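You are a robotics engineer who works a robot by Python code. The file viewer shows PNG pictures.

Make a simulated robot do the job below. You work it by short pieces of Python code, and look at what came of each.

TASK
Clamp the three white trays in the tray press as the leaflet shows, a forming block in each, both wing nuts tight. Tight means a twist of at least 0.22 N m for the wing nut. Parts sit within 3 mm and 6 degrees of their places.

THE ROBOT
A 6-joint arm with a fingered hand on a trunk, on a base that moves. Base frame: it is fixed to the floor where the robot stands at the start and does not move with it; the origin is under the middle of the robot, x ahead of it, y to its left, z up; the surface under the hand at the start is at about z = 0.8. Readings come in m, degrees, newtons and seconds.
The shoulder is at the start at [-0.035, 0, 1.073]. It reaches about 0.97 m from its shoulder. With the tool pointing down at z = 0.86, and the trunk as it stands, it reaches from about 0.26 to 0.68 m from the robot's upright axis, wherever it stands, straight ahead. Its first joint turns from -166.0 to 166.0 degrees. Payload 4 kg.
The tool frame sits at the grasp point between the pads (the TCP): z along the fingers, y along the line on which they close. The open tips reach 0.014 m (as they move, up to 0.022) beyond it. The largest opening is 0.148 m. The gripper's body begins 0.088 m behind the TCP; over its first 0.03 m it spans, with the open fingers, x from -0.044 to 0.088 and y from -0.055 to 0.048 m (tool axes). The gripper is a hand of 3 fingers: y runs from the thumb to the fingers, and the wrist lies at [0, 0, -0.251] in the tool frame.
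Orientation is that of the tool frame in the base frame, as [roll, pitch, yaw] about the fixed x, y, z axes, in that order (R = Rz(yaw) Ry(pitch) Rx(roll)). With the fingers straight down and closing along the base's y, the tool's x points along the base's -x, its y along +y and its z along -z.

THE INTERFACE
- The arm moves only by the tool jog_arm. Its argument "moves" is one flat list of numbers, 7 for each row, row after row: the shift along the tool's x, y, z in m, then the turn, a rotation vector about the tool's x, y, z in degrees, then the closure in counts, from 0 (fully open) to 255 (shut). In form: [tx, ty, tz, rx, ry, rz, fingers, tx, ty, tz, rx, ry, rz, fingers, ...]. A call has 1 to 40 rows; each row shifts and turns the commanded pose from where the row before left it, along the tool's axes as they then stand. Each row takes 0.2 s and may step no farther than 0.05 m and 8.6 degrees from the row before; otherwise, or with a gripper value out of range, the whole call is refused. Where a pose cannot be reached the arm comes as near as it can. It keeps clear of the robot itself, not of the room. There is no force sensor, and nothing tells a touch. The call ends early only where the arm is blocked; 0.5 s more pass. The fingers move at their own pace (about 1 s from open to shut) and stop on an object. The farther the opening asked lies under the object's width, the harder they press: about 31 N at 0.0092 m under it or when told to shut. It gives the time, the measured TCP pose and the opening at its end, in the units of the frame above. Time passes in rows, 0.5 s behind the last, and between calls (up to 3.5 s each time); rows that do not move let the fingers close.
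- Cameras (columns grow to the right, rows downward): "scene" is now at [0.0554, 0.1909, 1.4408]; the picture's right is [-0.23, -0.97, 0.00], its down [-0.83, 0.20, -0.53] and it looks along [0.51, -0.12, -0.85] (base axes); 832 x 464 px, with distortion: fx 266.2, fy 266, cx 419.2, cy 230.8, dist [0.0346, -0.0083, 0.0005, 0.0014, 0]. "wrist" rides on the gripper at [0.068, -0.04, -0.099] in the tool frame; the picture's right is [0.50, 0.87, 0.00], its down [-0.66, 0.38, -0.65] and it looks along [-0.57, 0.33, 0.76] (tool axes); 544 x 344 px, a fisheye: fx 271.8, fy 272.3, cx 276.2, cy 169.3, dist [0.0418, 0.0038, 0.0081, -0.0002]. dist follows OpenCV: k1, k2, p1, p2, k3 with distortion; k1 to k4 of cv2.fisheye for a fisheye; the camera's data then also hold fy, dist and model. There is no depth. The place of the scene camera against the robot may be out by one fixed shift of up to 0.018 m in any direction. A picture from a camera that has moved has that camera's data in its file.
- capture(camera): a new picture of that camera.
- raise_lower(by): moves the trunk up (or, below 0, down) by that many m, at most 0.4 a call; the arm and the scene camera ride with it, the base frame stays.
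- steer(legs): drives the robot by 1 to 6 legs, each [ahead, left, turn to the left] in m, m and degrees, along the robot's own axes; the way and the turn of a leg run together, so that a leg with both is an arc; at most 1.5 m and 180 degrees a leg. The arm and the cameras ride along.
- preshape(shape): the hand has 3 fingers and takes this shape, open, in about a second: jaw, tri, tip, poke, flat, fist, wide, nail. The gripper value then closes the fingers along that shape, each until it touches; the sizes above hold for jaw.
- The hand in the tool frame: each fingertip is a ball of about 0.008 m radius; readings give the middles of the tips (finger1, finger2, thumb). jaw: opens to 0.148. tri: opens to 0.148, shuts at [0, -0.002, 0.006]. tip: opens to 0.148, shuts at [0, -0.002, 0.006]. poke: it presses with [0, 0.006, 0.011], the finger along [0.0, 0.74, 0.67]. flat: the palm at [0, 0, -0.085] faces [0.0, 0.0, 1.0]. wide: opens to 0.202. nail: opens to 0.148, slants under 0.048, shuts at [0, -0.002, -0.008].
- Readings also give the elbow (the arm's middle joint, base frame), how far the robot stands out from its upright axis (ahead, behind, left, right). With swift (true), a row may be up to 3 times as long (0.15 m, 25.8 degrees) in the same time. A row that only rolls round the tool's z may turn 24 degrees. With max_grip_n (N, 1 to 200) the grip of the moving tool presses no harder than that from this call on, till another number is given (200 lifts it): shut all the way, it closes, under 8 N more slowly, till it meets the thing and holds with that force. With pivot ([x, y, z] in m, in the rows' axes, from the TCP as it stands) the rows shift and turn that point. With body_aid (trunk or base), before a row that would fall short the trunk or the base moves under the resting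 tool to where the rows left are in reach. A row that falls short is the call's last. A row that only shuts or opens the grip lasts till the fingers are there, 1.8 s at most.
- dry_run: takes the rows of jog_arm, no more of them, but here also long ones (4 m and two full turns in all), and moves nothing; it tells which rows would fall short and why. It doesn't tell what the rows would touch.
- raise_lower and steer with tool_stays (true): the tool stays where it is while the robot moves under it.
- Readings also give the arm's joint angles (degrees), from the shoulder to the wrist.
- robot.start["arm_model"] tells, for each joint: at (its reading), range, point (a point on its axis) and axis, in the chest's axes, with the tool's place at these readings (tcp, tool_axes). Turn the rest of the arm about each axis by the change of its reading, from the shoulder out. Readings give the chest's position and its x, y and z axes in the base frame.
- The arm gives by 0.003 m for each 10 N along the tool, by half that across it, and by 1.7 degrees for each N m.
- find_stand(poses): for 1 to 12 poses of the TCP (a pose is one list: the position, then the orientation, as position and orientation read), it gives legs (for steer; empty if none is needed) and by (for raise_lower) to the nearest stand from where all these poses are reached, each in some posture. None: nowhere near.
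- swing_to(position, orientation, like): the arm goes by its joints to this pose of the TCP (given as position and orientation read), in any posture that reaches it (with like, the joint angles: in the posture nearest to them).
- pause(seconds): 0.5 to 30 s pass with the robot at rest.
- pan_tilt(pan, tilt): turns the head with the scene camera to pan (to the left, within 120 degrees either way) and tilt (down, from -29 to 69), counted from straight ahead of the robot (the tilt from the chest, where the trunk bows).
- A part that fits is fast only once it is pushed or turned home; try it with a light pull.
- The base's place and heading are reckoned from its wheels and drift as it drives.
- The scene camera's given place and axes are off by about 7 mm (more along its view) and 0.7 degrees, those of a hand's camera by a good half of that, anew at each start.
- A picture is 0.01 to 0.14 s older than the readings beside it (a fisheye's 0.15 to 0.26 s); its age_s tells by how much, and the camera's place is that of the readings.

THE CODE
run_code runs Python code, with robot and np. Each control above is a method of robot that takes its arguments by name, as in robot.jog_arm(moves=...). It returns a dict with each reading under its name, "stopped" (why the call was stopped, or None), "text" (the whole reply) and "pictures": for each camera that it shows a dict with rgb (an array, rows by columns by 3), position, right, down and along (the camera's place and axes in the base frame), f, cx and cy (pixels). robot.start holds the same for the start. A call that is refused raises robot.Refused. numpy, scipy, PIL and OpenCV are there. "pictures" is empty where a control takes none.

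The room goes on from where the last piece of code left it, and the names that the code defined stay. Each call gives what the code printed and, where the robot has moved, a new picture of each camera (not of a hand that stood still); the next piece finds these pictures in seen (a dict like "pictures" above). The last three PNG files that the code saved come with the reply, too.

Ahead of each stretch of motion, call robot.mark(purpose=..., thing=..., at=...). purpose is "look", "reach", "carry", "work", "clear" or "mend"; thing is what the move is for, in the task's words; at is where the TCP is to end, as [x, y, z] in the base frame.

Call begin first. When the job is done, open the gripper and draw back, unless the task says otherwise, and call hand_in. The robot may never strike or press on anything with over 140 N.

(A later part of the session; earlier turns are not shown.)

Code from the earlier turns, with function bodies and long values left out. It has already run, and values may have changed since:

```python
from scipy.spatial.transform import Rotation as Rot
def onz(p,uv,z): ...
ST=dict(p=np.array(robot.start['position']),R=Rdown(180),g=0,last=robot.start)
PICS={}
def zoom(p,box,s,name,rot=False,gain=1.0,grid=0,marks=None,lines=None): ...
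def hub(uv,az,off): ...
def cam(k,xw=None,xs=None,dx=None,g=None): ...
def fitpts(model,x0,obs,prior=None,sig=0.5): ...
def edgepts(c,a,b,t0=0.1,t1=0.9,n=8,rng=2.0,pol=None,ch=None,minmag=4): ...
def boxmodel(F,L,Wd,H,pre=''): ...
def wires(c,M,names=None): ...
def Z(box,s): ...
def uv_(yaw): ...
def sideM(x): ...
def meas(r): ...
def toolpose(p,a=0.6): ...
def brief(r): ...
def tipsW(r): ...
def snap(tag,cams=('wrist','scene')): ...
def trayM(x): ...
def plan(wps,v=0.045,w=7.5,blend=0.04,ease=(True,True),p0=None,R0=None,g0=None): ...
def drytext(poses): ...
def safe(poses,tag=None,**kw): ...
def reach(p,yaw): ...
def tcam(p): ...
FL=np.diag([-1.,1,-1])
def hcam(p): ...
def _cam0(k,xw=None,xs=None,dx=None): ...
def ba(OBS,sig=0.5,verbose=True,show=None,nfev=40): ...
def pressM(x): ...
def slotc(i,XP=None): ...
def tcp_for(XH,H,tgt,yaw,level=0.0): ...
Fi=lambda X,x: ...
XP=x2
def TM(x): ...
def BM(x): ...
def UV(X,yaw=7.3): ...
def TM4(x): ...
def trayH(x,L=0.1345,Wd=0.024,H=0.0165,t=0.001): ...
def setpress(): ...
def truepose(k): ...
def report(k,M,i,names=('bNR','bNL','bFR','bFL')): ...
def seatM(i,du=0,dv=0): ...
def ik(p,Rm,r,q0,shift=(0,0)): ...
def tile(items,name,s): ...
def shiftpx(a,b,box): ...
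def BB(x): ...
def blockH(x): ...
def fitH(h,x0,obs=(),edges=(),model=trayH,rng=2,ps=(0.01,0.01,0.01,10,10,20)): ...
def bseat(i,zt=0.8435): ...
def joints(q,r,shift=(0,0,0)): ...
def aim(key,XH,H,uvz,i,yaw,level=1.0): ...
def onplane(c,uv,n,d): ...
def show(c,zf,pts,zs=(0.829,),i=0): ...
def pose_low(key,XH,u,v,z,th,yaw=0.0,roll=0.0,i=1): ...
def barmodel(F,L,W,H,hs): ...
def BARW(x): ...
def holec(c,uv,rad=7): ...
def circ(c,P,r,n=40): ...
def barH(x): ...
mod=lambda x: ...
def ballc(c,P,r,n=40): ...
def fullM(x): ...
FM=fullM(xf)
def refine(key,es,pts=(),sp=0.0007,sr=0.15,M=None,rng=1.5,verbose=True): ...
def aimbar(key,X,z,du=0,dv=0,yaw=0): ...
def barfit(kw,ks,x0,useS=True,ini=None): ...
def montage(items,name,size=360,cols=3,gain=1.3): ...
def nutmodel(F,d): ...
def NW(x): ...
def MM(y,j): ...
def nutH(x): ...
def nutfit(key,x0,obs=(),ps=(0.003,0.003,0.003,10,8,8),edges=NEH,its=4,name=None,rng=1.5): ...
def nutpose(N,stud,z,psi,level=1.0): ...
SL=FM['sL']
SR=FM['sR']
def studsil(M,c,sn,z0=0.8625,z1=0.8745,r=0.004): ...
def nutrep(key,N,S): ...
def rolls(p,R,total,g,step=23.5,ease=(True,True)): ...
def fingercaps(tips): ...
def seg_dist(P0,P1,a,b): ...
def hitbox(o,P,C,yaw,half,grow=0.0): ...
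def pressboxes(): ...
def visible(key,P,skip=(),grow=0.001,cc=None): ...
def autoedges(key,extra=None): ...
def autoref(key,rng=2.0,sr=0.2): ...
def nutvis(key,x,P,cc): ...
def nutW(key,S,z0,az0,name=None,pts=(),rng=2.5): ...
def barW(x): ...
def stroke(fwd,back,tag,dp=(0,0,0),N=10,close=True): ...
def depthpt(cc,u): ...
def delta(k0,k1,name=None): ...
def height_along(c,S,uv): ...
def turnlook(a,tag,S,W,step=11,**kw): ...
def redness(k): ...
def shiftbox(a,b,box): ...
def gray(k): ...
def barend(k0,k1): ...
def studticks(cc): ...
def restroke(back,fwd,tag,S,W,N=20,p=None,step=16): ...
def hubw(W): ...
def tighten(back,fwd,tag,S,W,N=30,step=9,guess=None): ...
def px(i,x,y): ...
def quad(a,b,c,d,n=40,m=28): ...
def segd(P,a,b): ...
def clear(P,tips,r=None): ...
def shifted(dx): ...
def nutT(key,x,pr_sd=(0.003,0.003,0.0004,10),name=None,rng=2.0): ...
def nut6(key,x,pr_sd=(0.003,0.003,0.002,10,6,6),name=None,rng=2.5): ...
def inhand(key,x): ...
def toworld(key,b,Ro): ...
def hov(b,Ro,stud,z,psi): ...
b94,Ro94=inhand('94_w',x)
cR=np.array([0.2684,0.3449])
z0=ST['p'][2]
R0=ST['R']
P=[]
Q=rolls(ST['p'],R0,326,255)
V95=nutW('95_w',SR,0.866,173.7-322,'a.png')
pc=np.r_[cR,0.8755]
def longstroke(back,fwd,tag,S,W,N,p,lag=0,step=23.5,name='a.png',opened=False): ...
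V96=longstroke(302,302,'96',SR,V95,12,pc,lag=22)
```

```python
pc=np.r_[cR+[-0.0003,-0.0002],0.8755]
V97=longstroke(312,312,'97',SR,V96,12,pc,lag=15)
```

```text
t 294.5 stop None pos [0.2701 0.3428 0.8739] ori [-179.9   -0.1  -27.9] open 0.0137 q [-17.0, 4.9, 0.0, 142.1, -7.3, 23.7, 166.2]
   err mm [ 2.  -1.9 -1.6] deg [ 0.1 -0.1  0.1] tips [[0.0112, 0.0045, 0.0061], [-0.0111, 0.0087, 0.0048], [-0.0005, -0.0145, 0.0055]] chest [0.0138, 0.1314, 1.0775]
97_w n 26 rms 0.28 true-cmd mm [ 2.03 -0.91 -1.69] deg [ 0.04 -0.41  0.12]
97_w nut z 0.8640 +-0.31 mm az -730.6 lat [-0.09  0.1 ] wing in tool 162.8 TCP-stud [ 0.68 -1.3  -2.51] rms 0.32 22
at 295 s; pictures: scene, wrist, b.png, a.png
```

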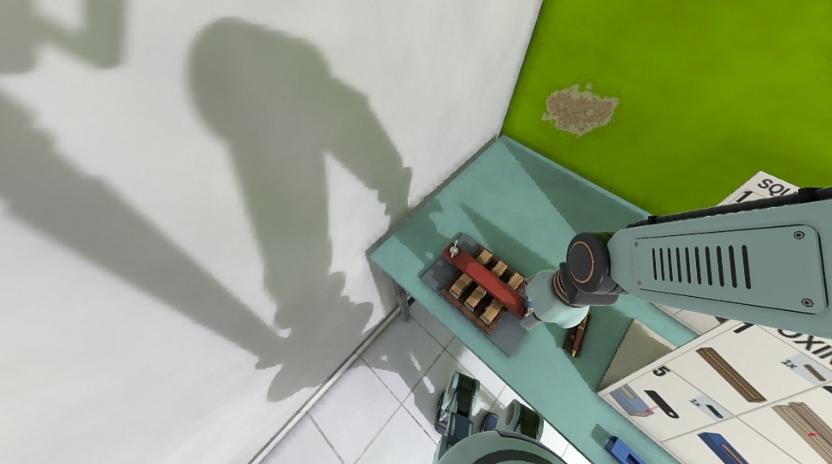

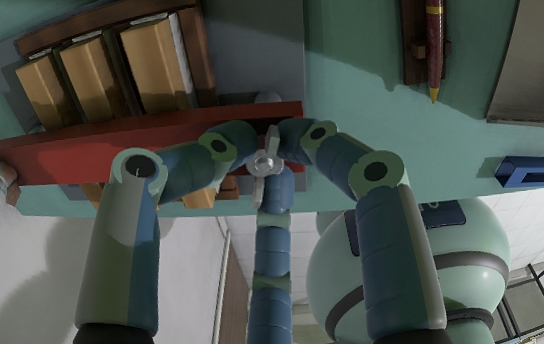

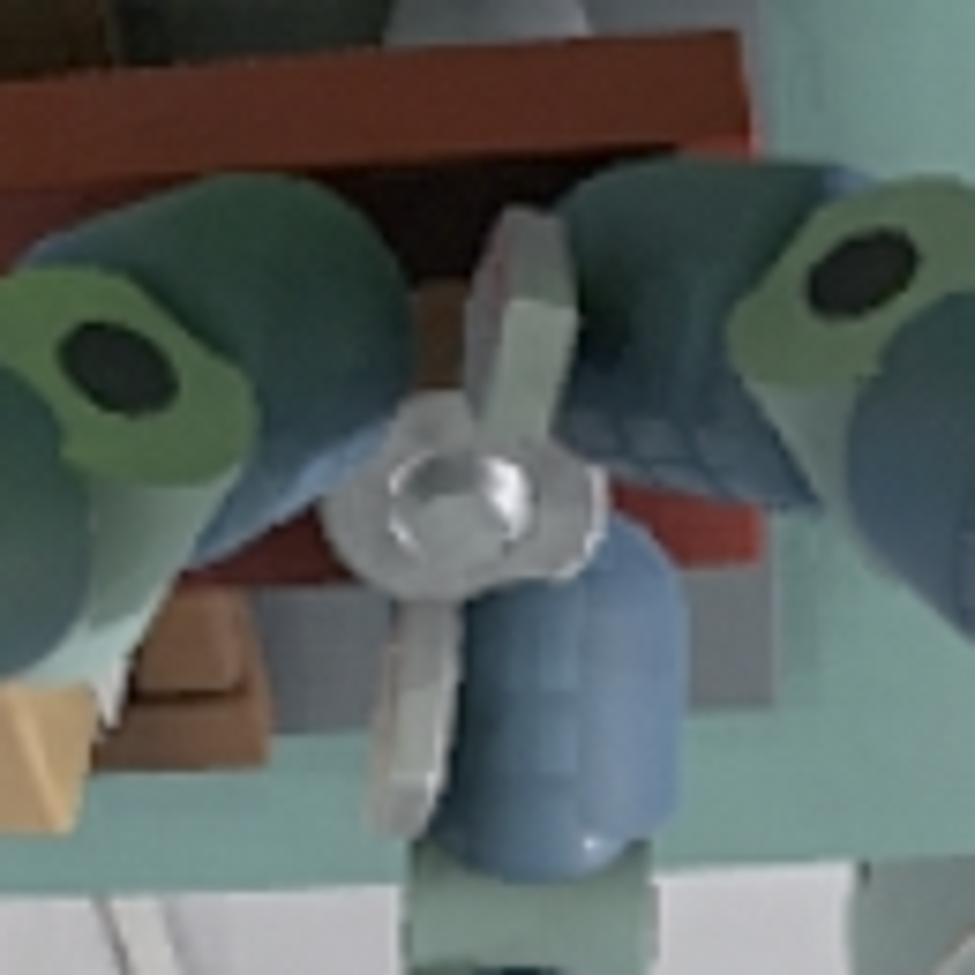

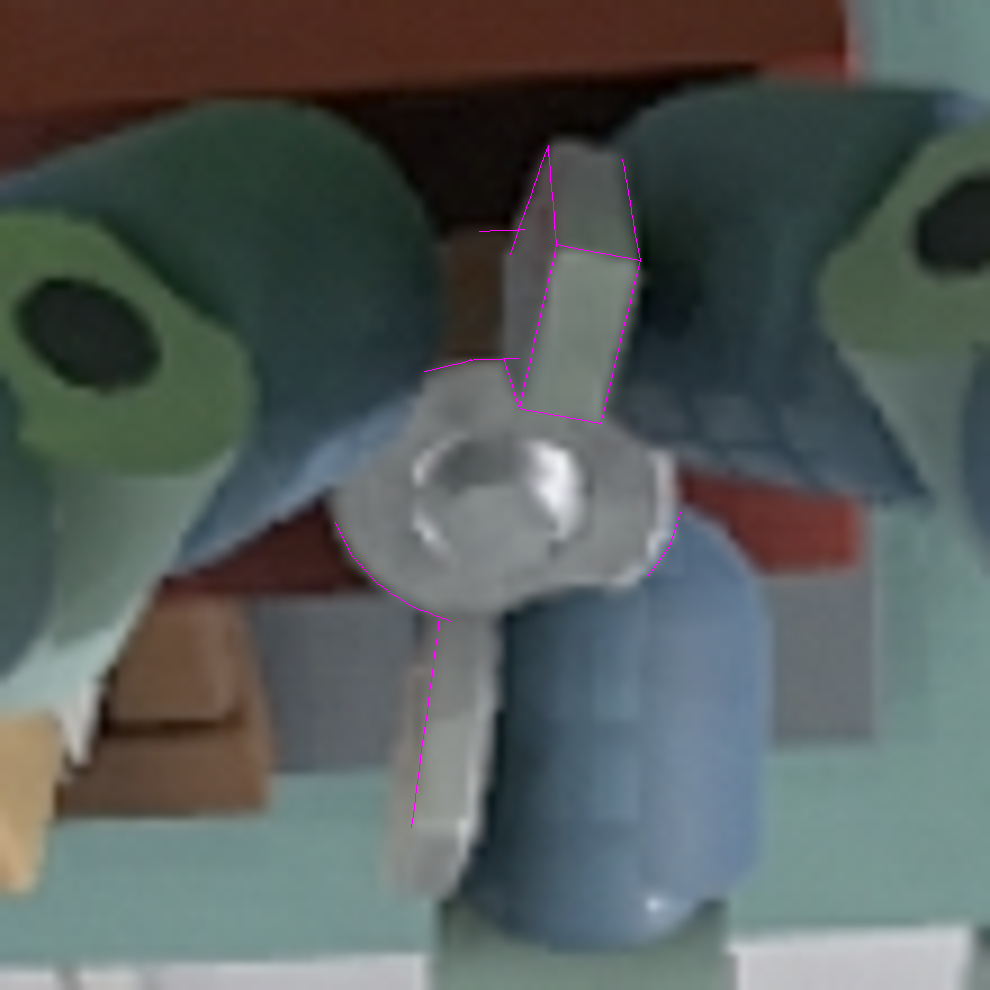

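```python
pc=np.r_[cR+[-0.0003,-0.0002],0.8753]
V98=longstroke(319,319,'98',SR,V97,16,pc,lag=4)
```

```text
t 304.7 stop None pos [0.269  0.3457 0.8735] ori [-180.    -0.1  -28. ] open 0.0244 q [-17.3, 5.2, 0.0, 141.9, -7.4, 23.7, 166.6]
   err mm [ 0.9  1.  -1.8] deg [-0.  -0.1  0. ] tips [[0.0112, 0.0065, 0.0023], [-0.013, 0.0054, 0.0025], [0.0004, -0.0132, 0.0031]] chest [0.0134, 0.1322, 1.0775]
98_w n 24 rms 0.26 true-cmd mm [ 1.85  1.12 -1.51] deg [-0.2  -0.3   0.31]
98_w nut z 0.8631 +-0.31 mm az -1042.7 lat [ 0.01 -0.  ] wing in tool 115.0 TCP-stud [ 0.5   0.73 -2.53] rms 0.46 9
at 305 s; pictures: scene, wrist, b.png, a.png
```

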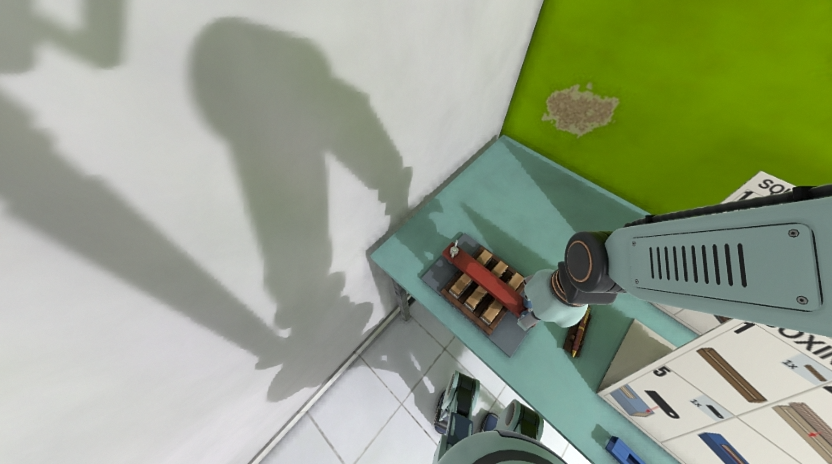

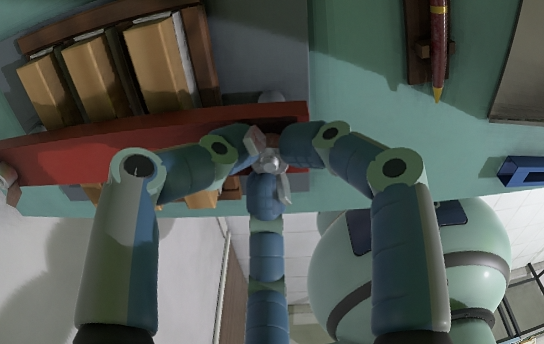

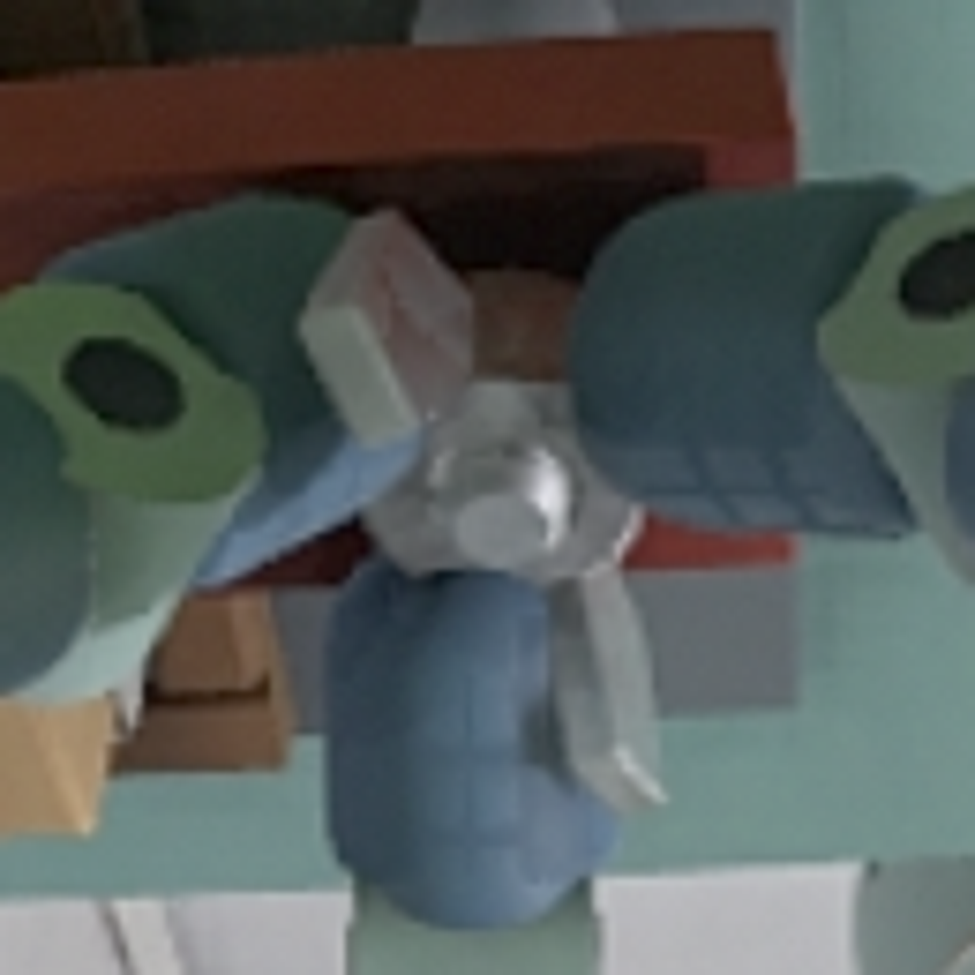

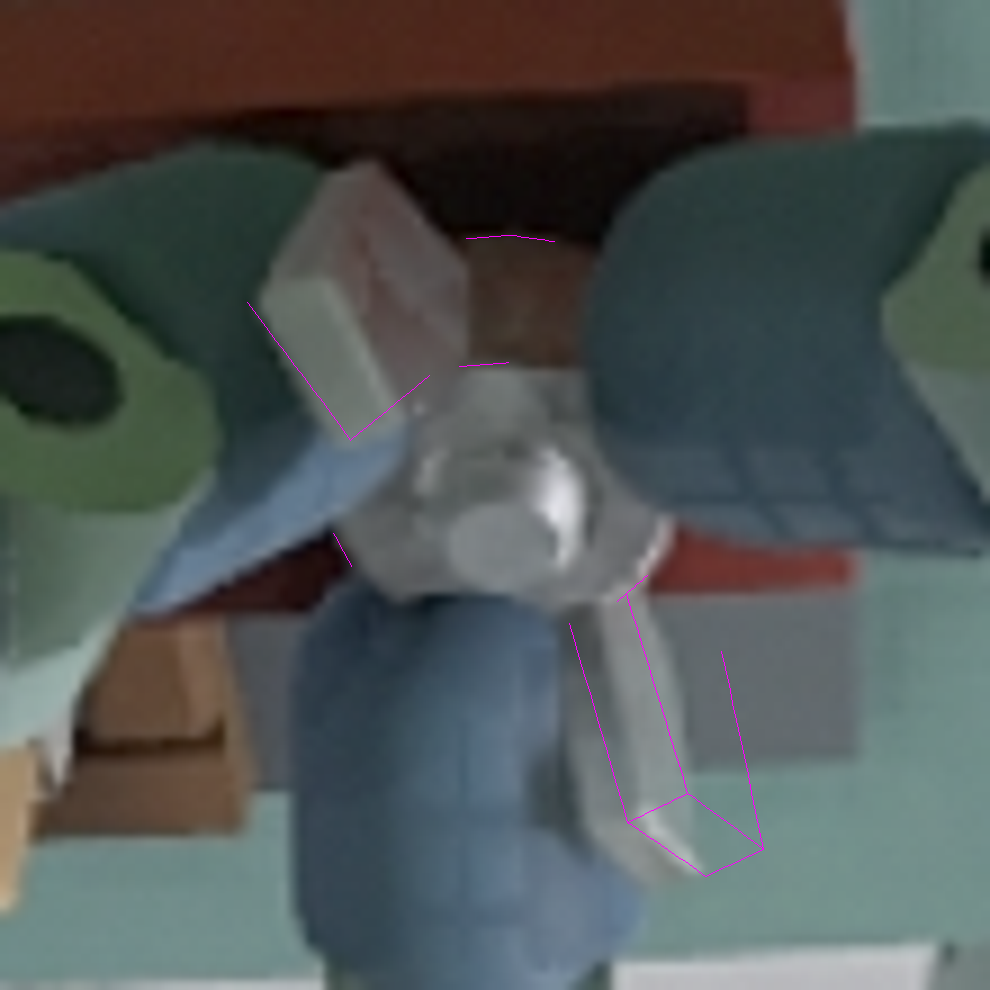

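```python
V98=nutW('98_w',SR,0.8631,-1053,None)
pc=np.r_[cR+[-0.0003,-0.0002],0.8753]
V99=longstroke(178,178,'99',SR,V98,20,pc,lag=3)
```

```text
98_w nut z 0.8633 +-0.33 mm az -1053.6 lat [ 0.08 -0.06] wing in tool 125.9 TCP-stud [ 0.5   0.73 -2.53] rms 0.43 24
t 312.1 stop None pos [0.2692 0.3452 0.874 ] ori [179.8  -0.1 -27.9] open 0.014 q [-17.4, 5.2, 0.0, 141.8, -7.5, 24.0, 166.7]
   err mm [ 1.1  0.5 -1.3] deg [-0.2 -0.   0.1] tips [[0.0117, 0.0064, 0.0049], [-0.0126, 0.0057, 0.0047], [-0.0003, -0.0119, 0.0044]] chest [0.0144, 0.1319, 1.078]
99_w n 25 rms 0.28 true-cmd mm [ 1.51  0.9  -1.24] deg [-0.09 -0.01  0.34]
99_w nut z 0.8621 +-0.28 mm az -1230.5 lat [ 0.03 -0.09] wing in tool 122.9 TCP-stud [ 0.16  0.51 -2.26] rms 0.45 21
at 312 s; pictures: scene, wrist, b.png, a.png
```

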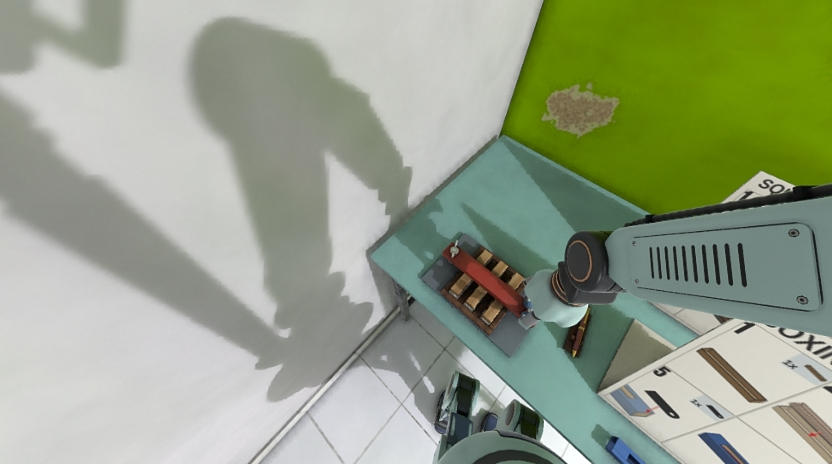

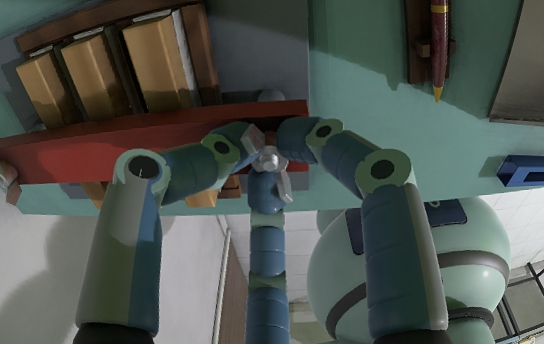

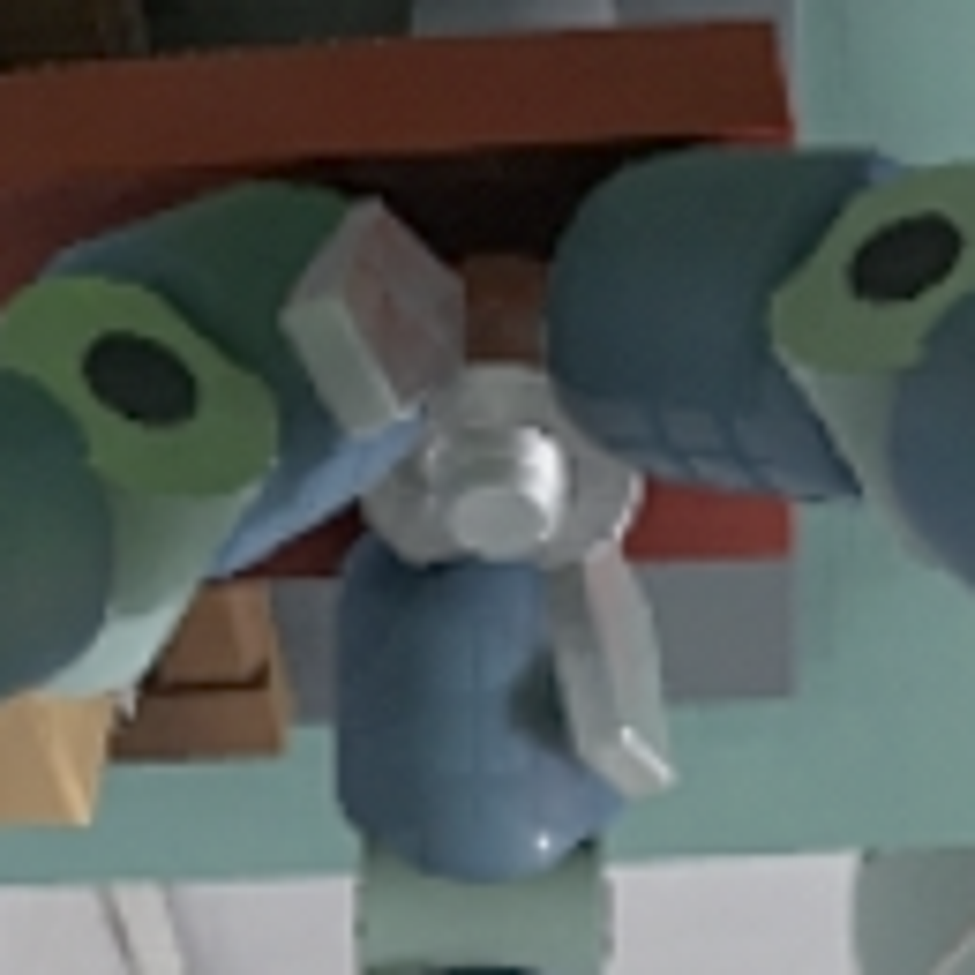

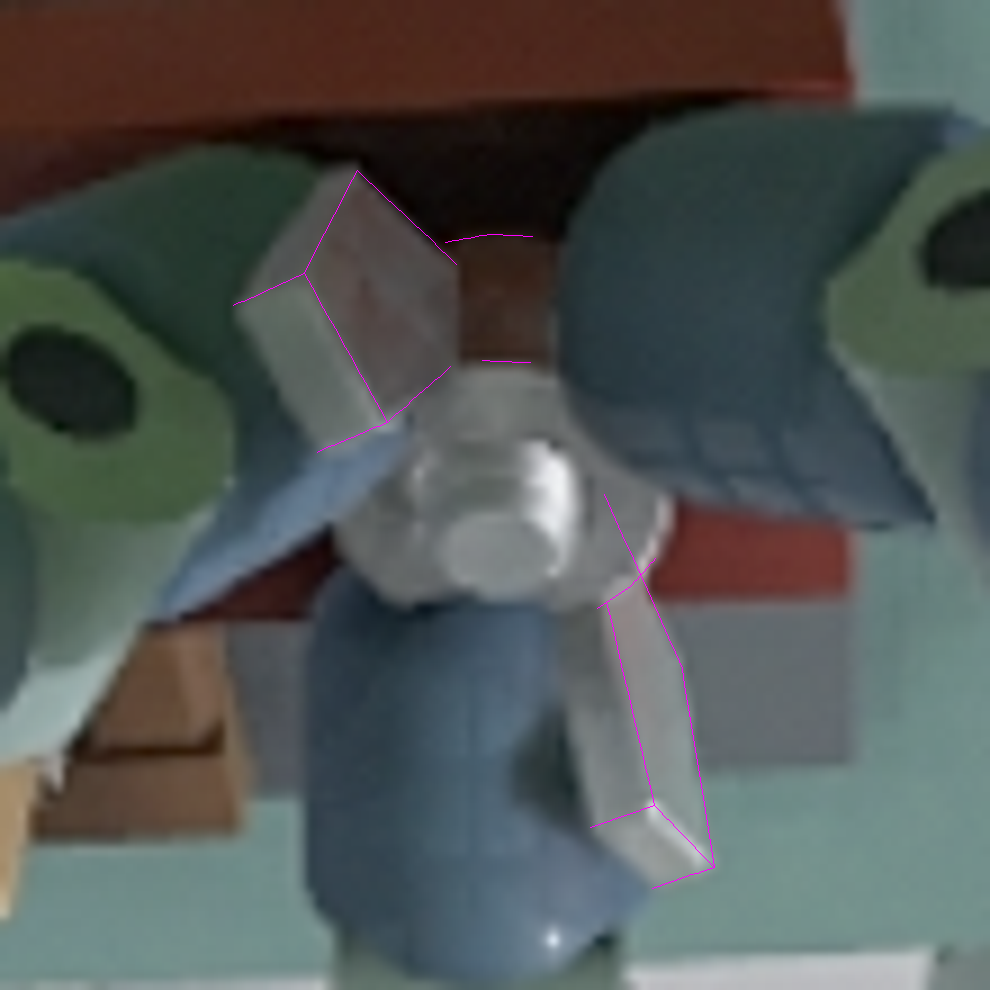

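```python
V100=longstroke(179,115,'100',SR,V99,26,pc,lag=12,step=14)
```

```text
t 319.9 stop None pos [0.2678 0.3436 0.8739] ori [180.    0.1  36.3] open 0.0134 q [-17.3, 5.0, 0.0, 142.2, -7.1, 23.8, 102.1]
   err mm [-0.3 -1.1 -1.4] deg [-0.   0.   0.3] tips [[0.015, 0.0018, 0.0045], [-0.0092, 0.008, 0.0051], [0.0005, -0.012, 0.0052]] chest [0.014, 0.1315, 1.078]
100_w n 20 rms 0.44 true-cmd mm [-1.12 -0.13 -1.22] deg [-0.17 -0.02  0.15]
100_w nut z 0.8619 +-0.28 mm az -1332.2 lat [-0.    0.05] wing in tool 108.3 TCP-stud [-2.47 -0.52 -2.24] rms 0.25 14
at 320 s; pictures: scene, wrist, b.png, a.png
```

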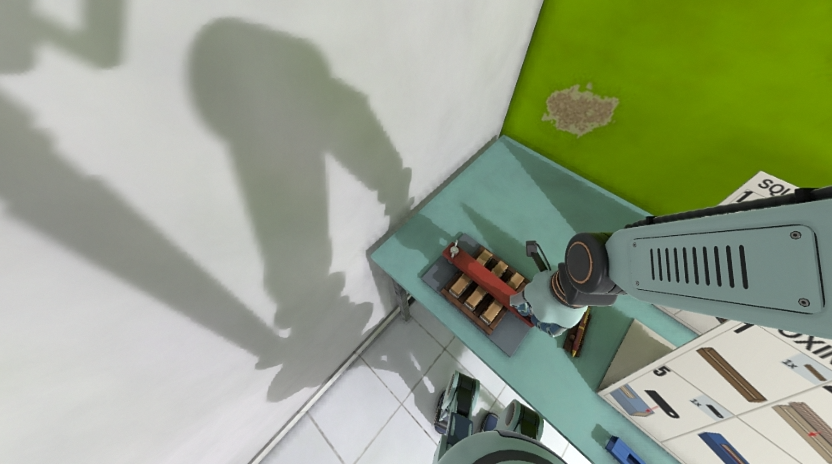

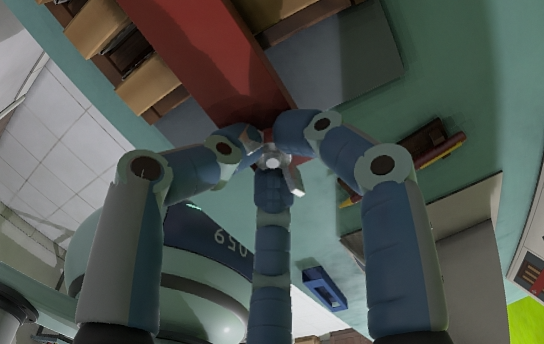

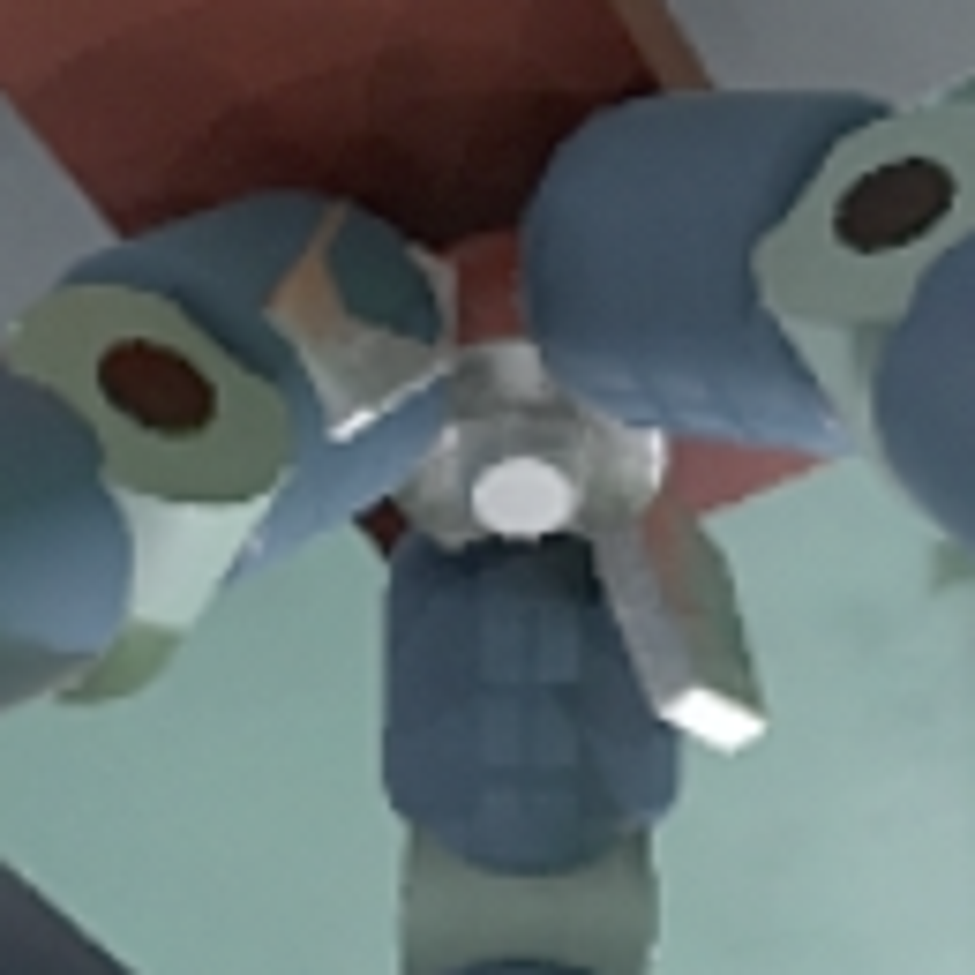

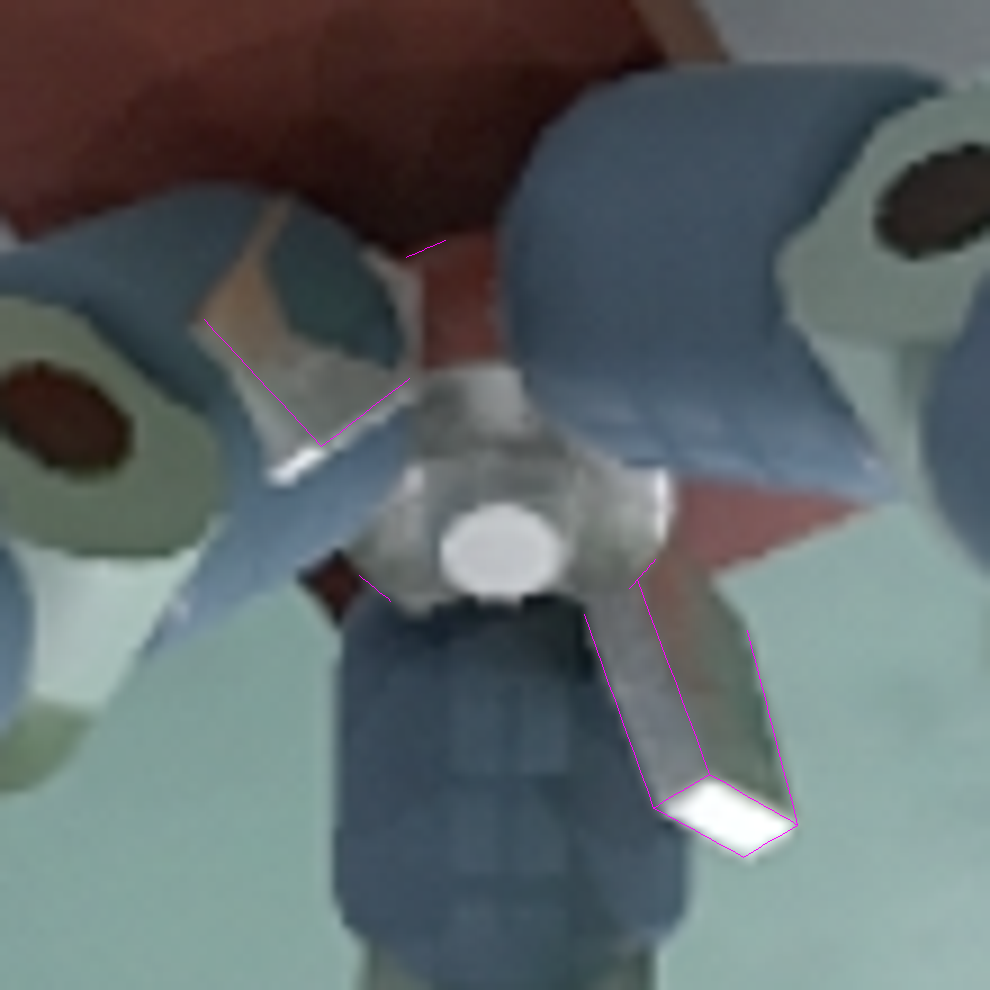

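```python
V101=turnlook(24,'101',SR,V100+[0,0,0,3],step=8)
```

```text
t 321.6 stop None pos [0.2689 0.3476 0.8737] ori [-179.8   -0.1   12.2] open 0.0121 q [-17.5, 5.1, 0.0, 141.9, -6.8, 23.6, 126.0]
   err mm [ 0.8  2.9 -1.6] deg [ 0.2 -0.1  0.2] tips [[0.0143, 0.0014, 0.005], [-0.006, -0.0083, -0.0015], [-0.0001, -0.0094, 0.0035]] chest [0.014, 0.1331, 1.0766]
101_w n 15 rms 0.5 true-cmd mm [ 0.5   1.78 -0.04] deg [ 0.29 -0.03 -0.51]
101_w nut z 0.8613 +-0.34 mm az -1361.1 lat [ 0.08 -0.07] wing in tool 112.6 TCP-stud [-0.85  1.39 -1.06] rms 0.54 12
at 322 s; pictures: scene, wrist, a.png
```

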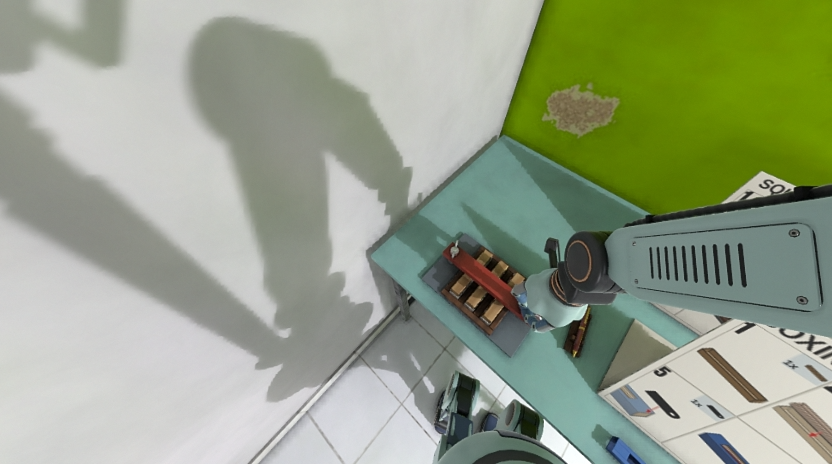

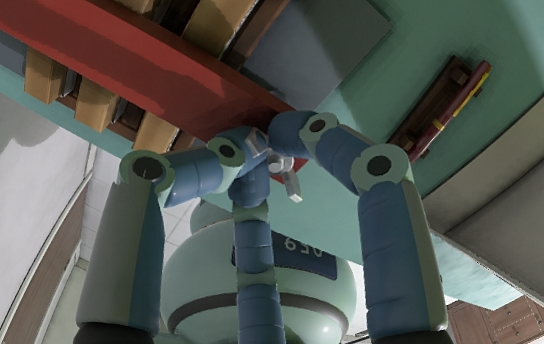

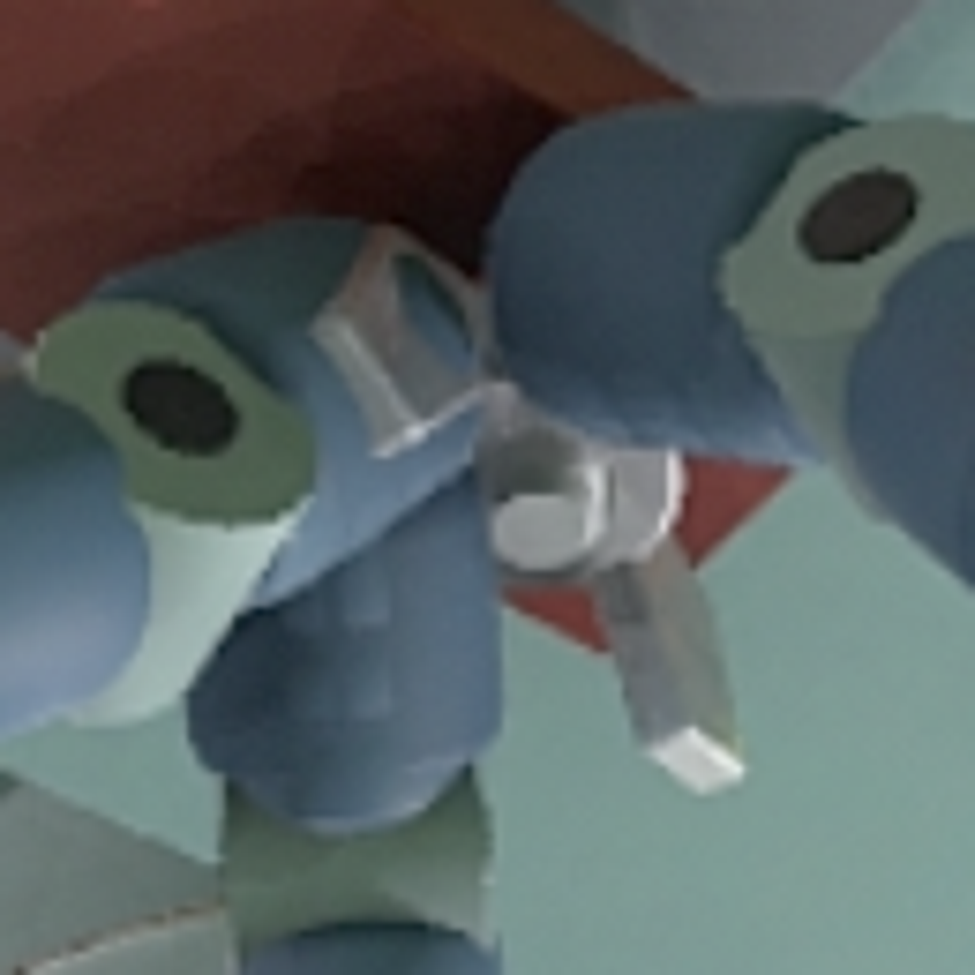

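```python
V102=turnlook(15,'102',SR,V101+[0,0,0,3],step=8)
print(ST['last']['orientation'],ST['R'].as_euler('xyz',degrees=True))
```

```text
t 322.7 stop None pos [0.2688 0.348  0.8731] ori [180.    0.2  -3. ] open 0.0108 q [-17.5, 5.4, 0.0, 141.6, -6.6, 24.0, 141.0]
   err mm [ 0.7  3.3 -2.2] deg [0.  0.2 0. ] tips [[0.0126, -0.0063, 0.0016], [-0.0053, -0.0054, -0.0002], [-0.0005, -0.0075, 0.0032]] chest [0.0139, 0.1333, 1.0766]
102_w n 10 rms 0.42 true-cmd mm [ 0.42  0.96 -0.72] deg [0.05 0.08 0.11]
102_w nut z 0.8623 +-0.34 mm az -1376.0 lat [-0.02  0.05] wing in tool 113.2 TCP-stud [-0.93  0.57 -1.74] rms 0.11 5
[180.0, 0.2, -3.0] [-180.    0.   -3.]
at 323 s; pictures: scene, wrist, a.png
```

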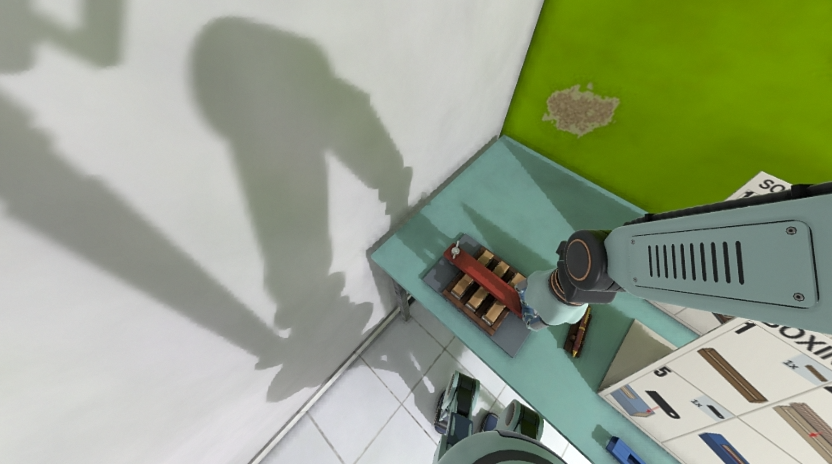

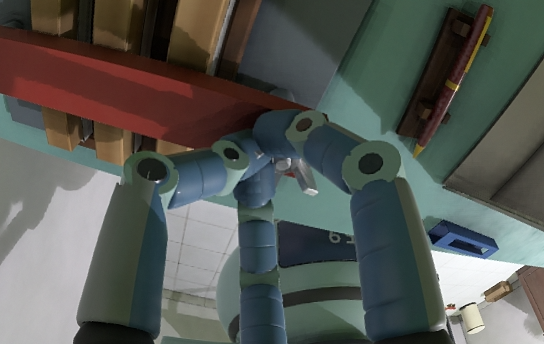

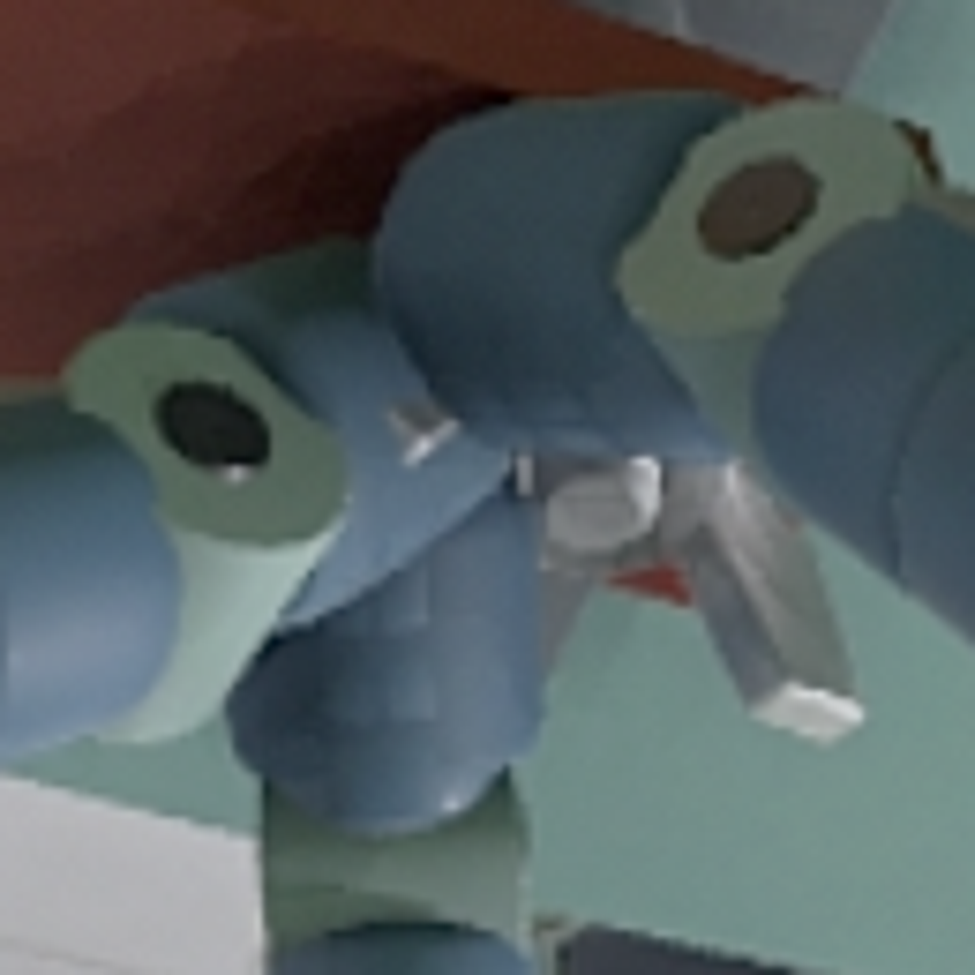

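```python
robot.mark(purpose='mend',thing='wing nut',at=[float(x) for x in ST['p']])
r=safe([(ST['p'],ST['R'],150)]*3,'open')
snap('103')
for k in ['95_s','99_s','100_s','103_s']:
    if k in PICS:
        print(k,[np.round(shiftbox(gray('89_s'),gray(k),bx),2) for bx in [(415,265,440,290),(495,338,525,362),(445,235,475,262),(600,420,650,460)]])
cc=cam('103_w');zoom(cc,(0,0,544,344),2,'a.png',gain=1.3,lines=wires(cc,FM,[n for n in FM if n[0] in 'op' and np.ndim(FM[n])==2 or n.startswith('sR') and n!='sR']))
montage([(k,np.array([0.258,0.444,0.83]),75) for k in ['89_s','103_s']],'b.png',size=600,cols=2)
```

```text
t 324.7 stop None pos [0.2695 0.3431 0.8747] ori [179.9   0.2  -2.9] open 0.0618 q [-17.1, 5.0, 0.0, 141.8, -6.7, 24.3, 140.6]
   err mm [ 1.4 -1.6 -0.6] deg [-0.1  0.2  0.1] tips [[0.0339, 0.019, 0.0052], [-0.0342, 0.0198, 0.0065], [-0.0001, -0.0384, 0.0058]] chest [0.0149, 0.1306, 1.0783]
95_s [array([-0.  , -0.08]), array([ 0.  , -0.06]), array([ 0., -0.]), array([ 0.01, -0.04])]
99_s [array([0.  , 0.03]), array([0.  , 0.13]), array([0.  , 0.12]), array([0.05, 0.1 ])]
100_s [array([ 0.01, -0.03]), array([-0.  , -0.13]), array([ 0.  , -0.02]), array([ 0.09, -0.04])]
103_s [array([0.09, 0.09]), array([ 0.05, -0.99]), array([0.74, 0.38]), array([0., 0.])]
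at 325 s; pictures: scene, wrist, a.png, b.png
```

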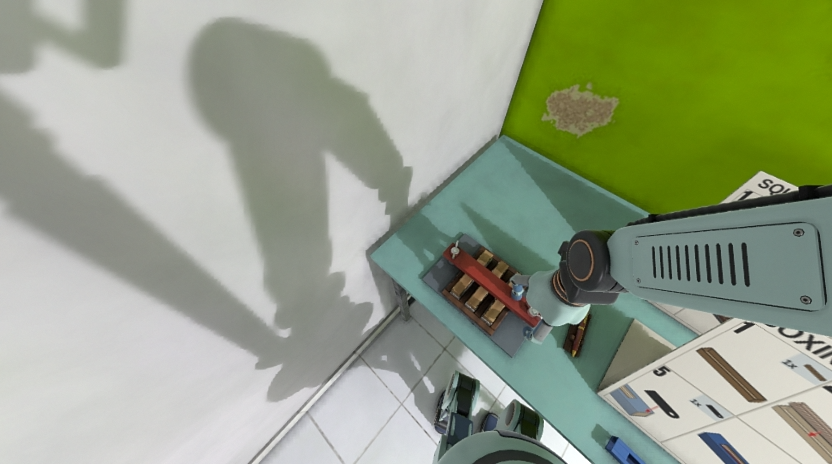

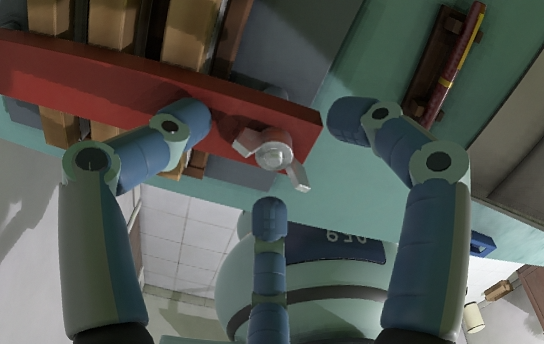

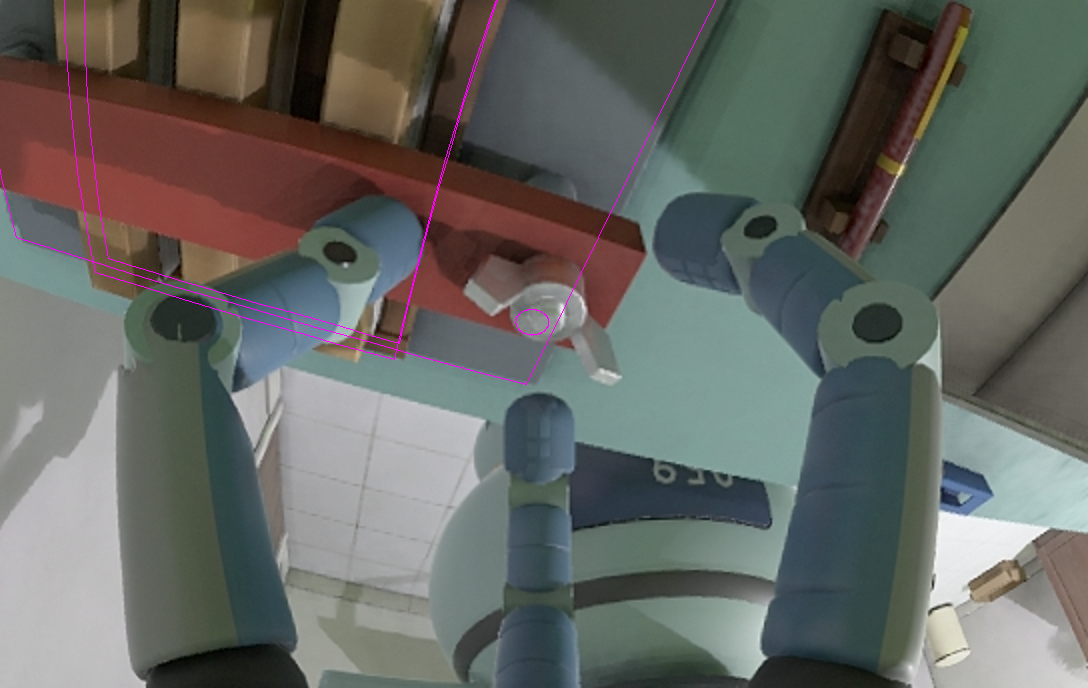

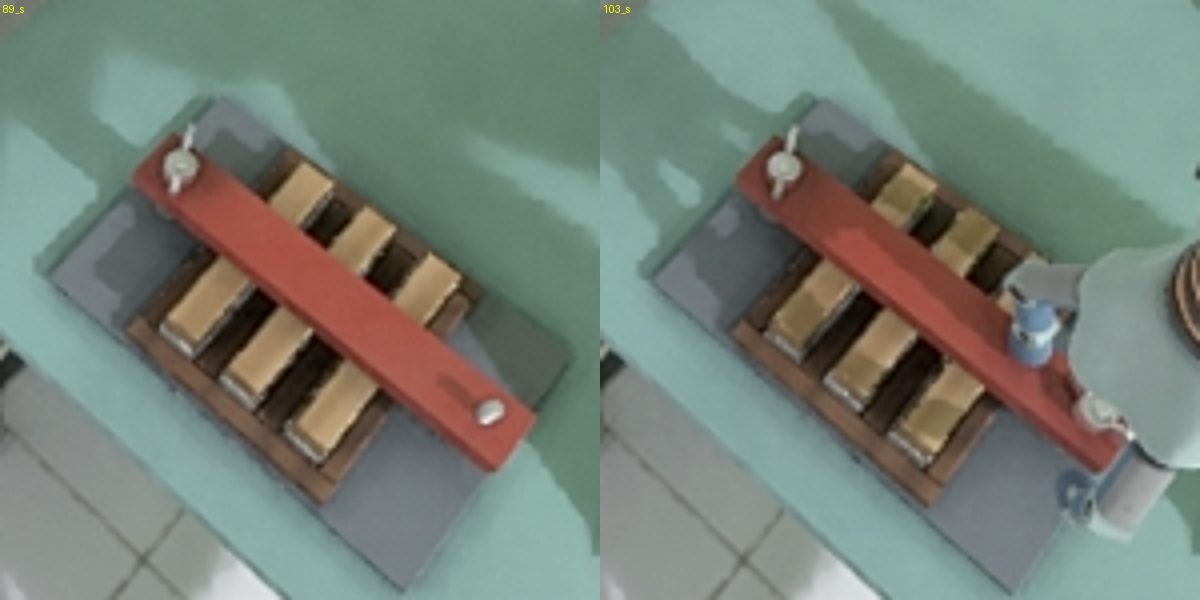

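```python
FM0=dict(FM);SL0=SL.copy();SR0=SR.copy();C0=np.r_[XP[:2],0]
def mv(P,d): 
    return Rot.from_euler('z',d[2],degrees=True).apply(np.array(P,float)-C0)+C0+[d[0],d[1],0]
def setpress(d):
    global SL,SR
    for n,v in FM0.items(): FM[n]=mv(v,d) if np.ndim(v)==1 else tuple(mv(np.array(v),d))
    SL=mv(SL0,d);SR=mv(SR0,d)
cc=cam('103_w');a=onz(cc,(274.0,155.5),0.8733);print('hub top',a,a-SR0)
V=nutT('103_w',np.r_[a[:2],0.8618,-1363.],name='a.png',rng=2.5);print('shift of stud',(V[:2]-SR0[:2])*1000)
tp,tR=truepose('103_w');print('tcp',tp,'cmd',ST['p'],'stud in tool',tR.inv().apply(V[:3]-tp)*1000)
w=tR.inv().apply([np.cos(np.radians(V[3])),np.sin(np.radians(V[3])),0]);print('wing in tool',np.degrees(np.arctan2(w[1],w[0]))%180)
```

```text
hub top [0.2718 0.342  0.8733] [ 0.0024 -0.0031 -0.003 ]
103_w [    0.2711     0.3418     0.8614 -1363.2311] sd [0.0002 0.0001 0.0003 0.2317] rms 0.34 57
shift of stud [ 1.6739 -3.2585]
tcp [0.269  0.3438 0.8749] cmd [0.2681 0.3447 0.8753] stud in tool [ 2.3052  1.7941 13.4972]
wing in tool 100.34620304743954
at 325 s; pictures: a.png
```

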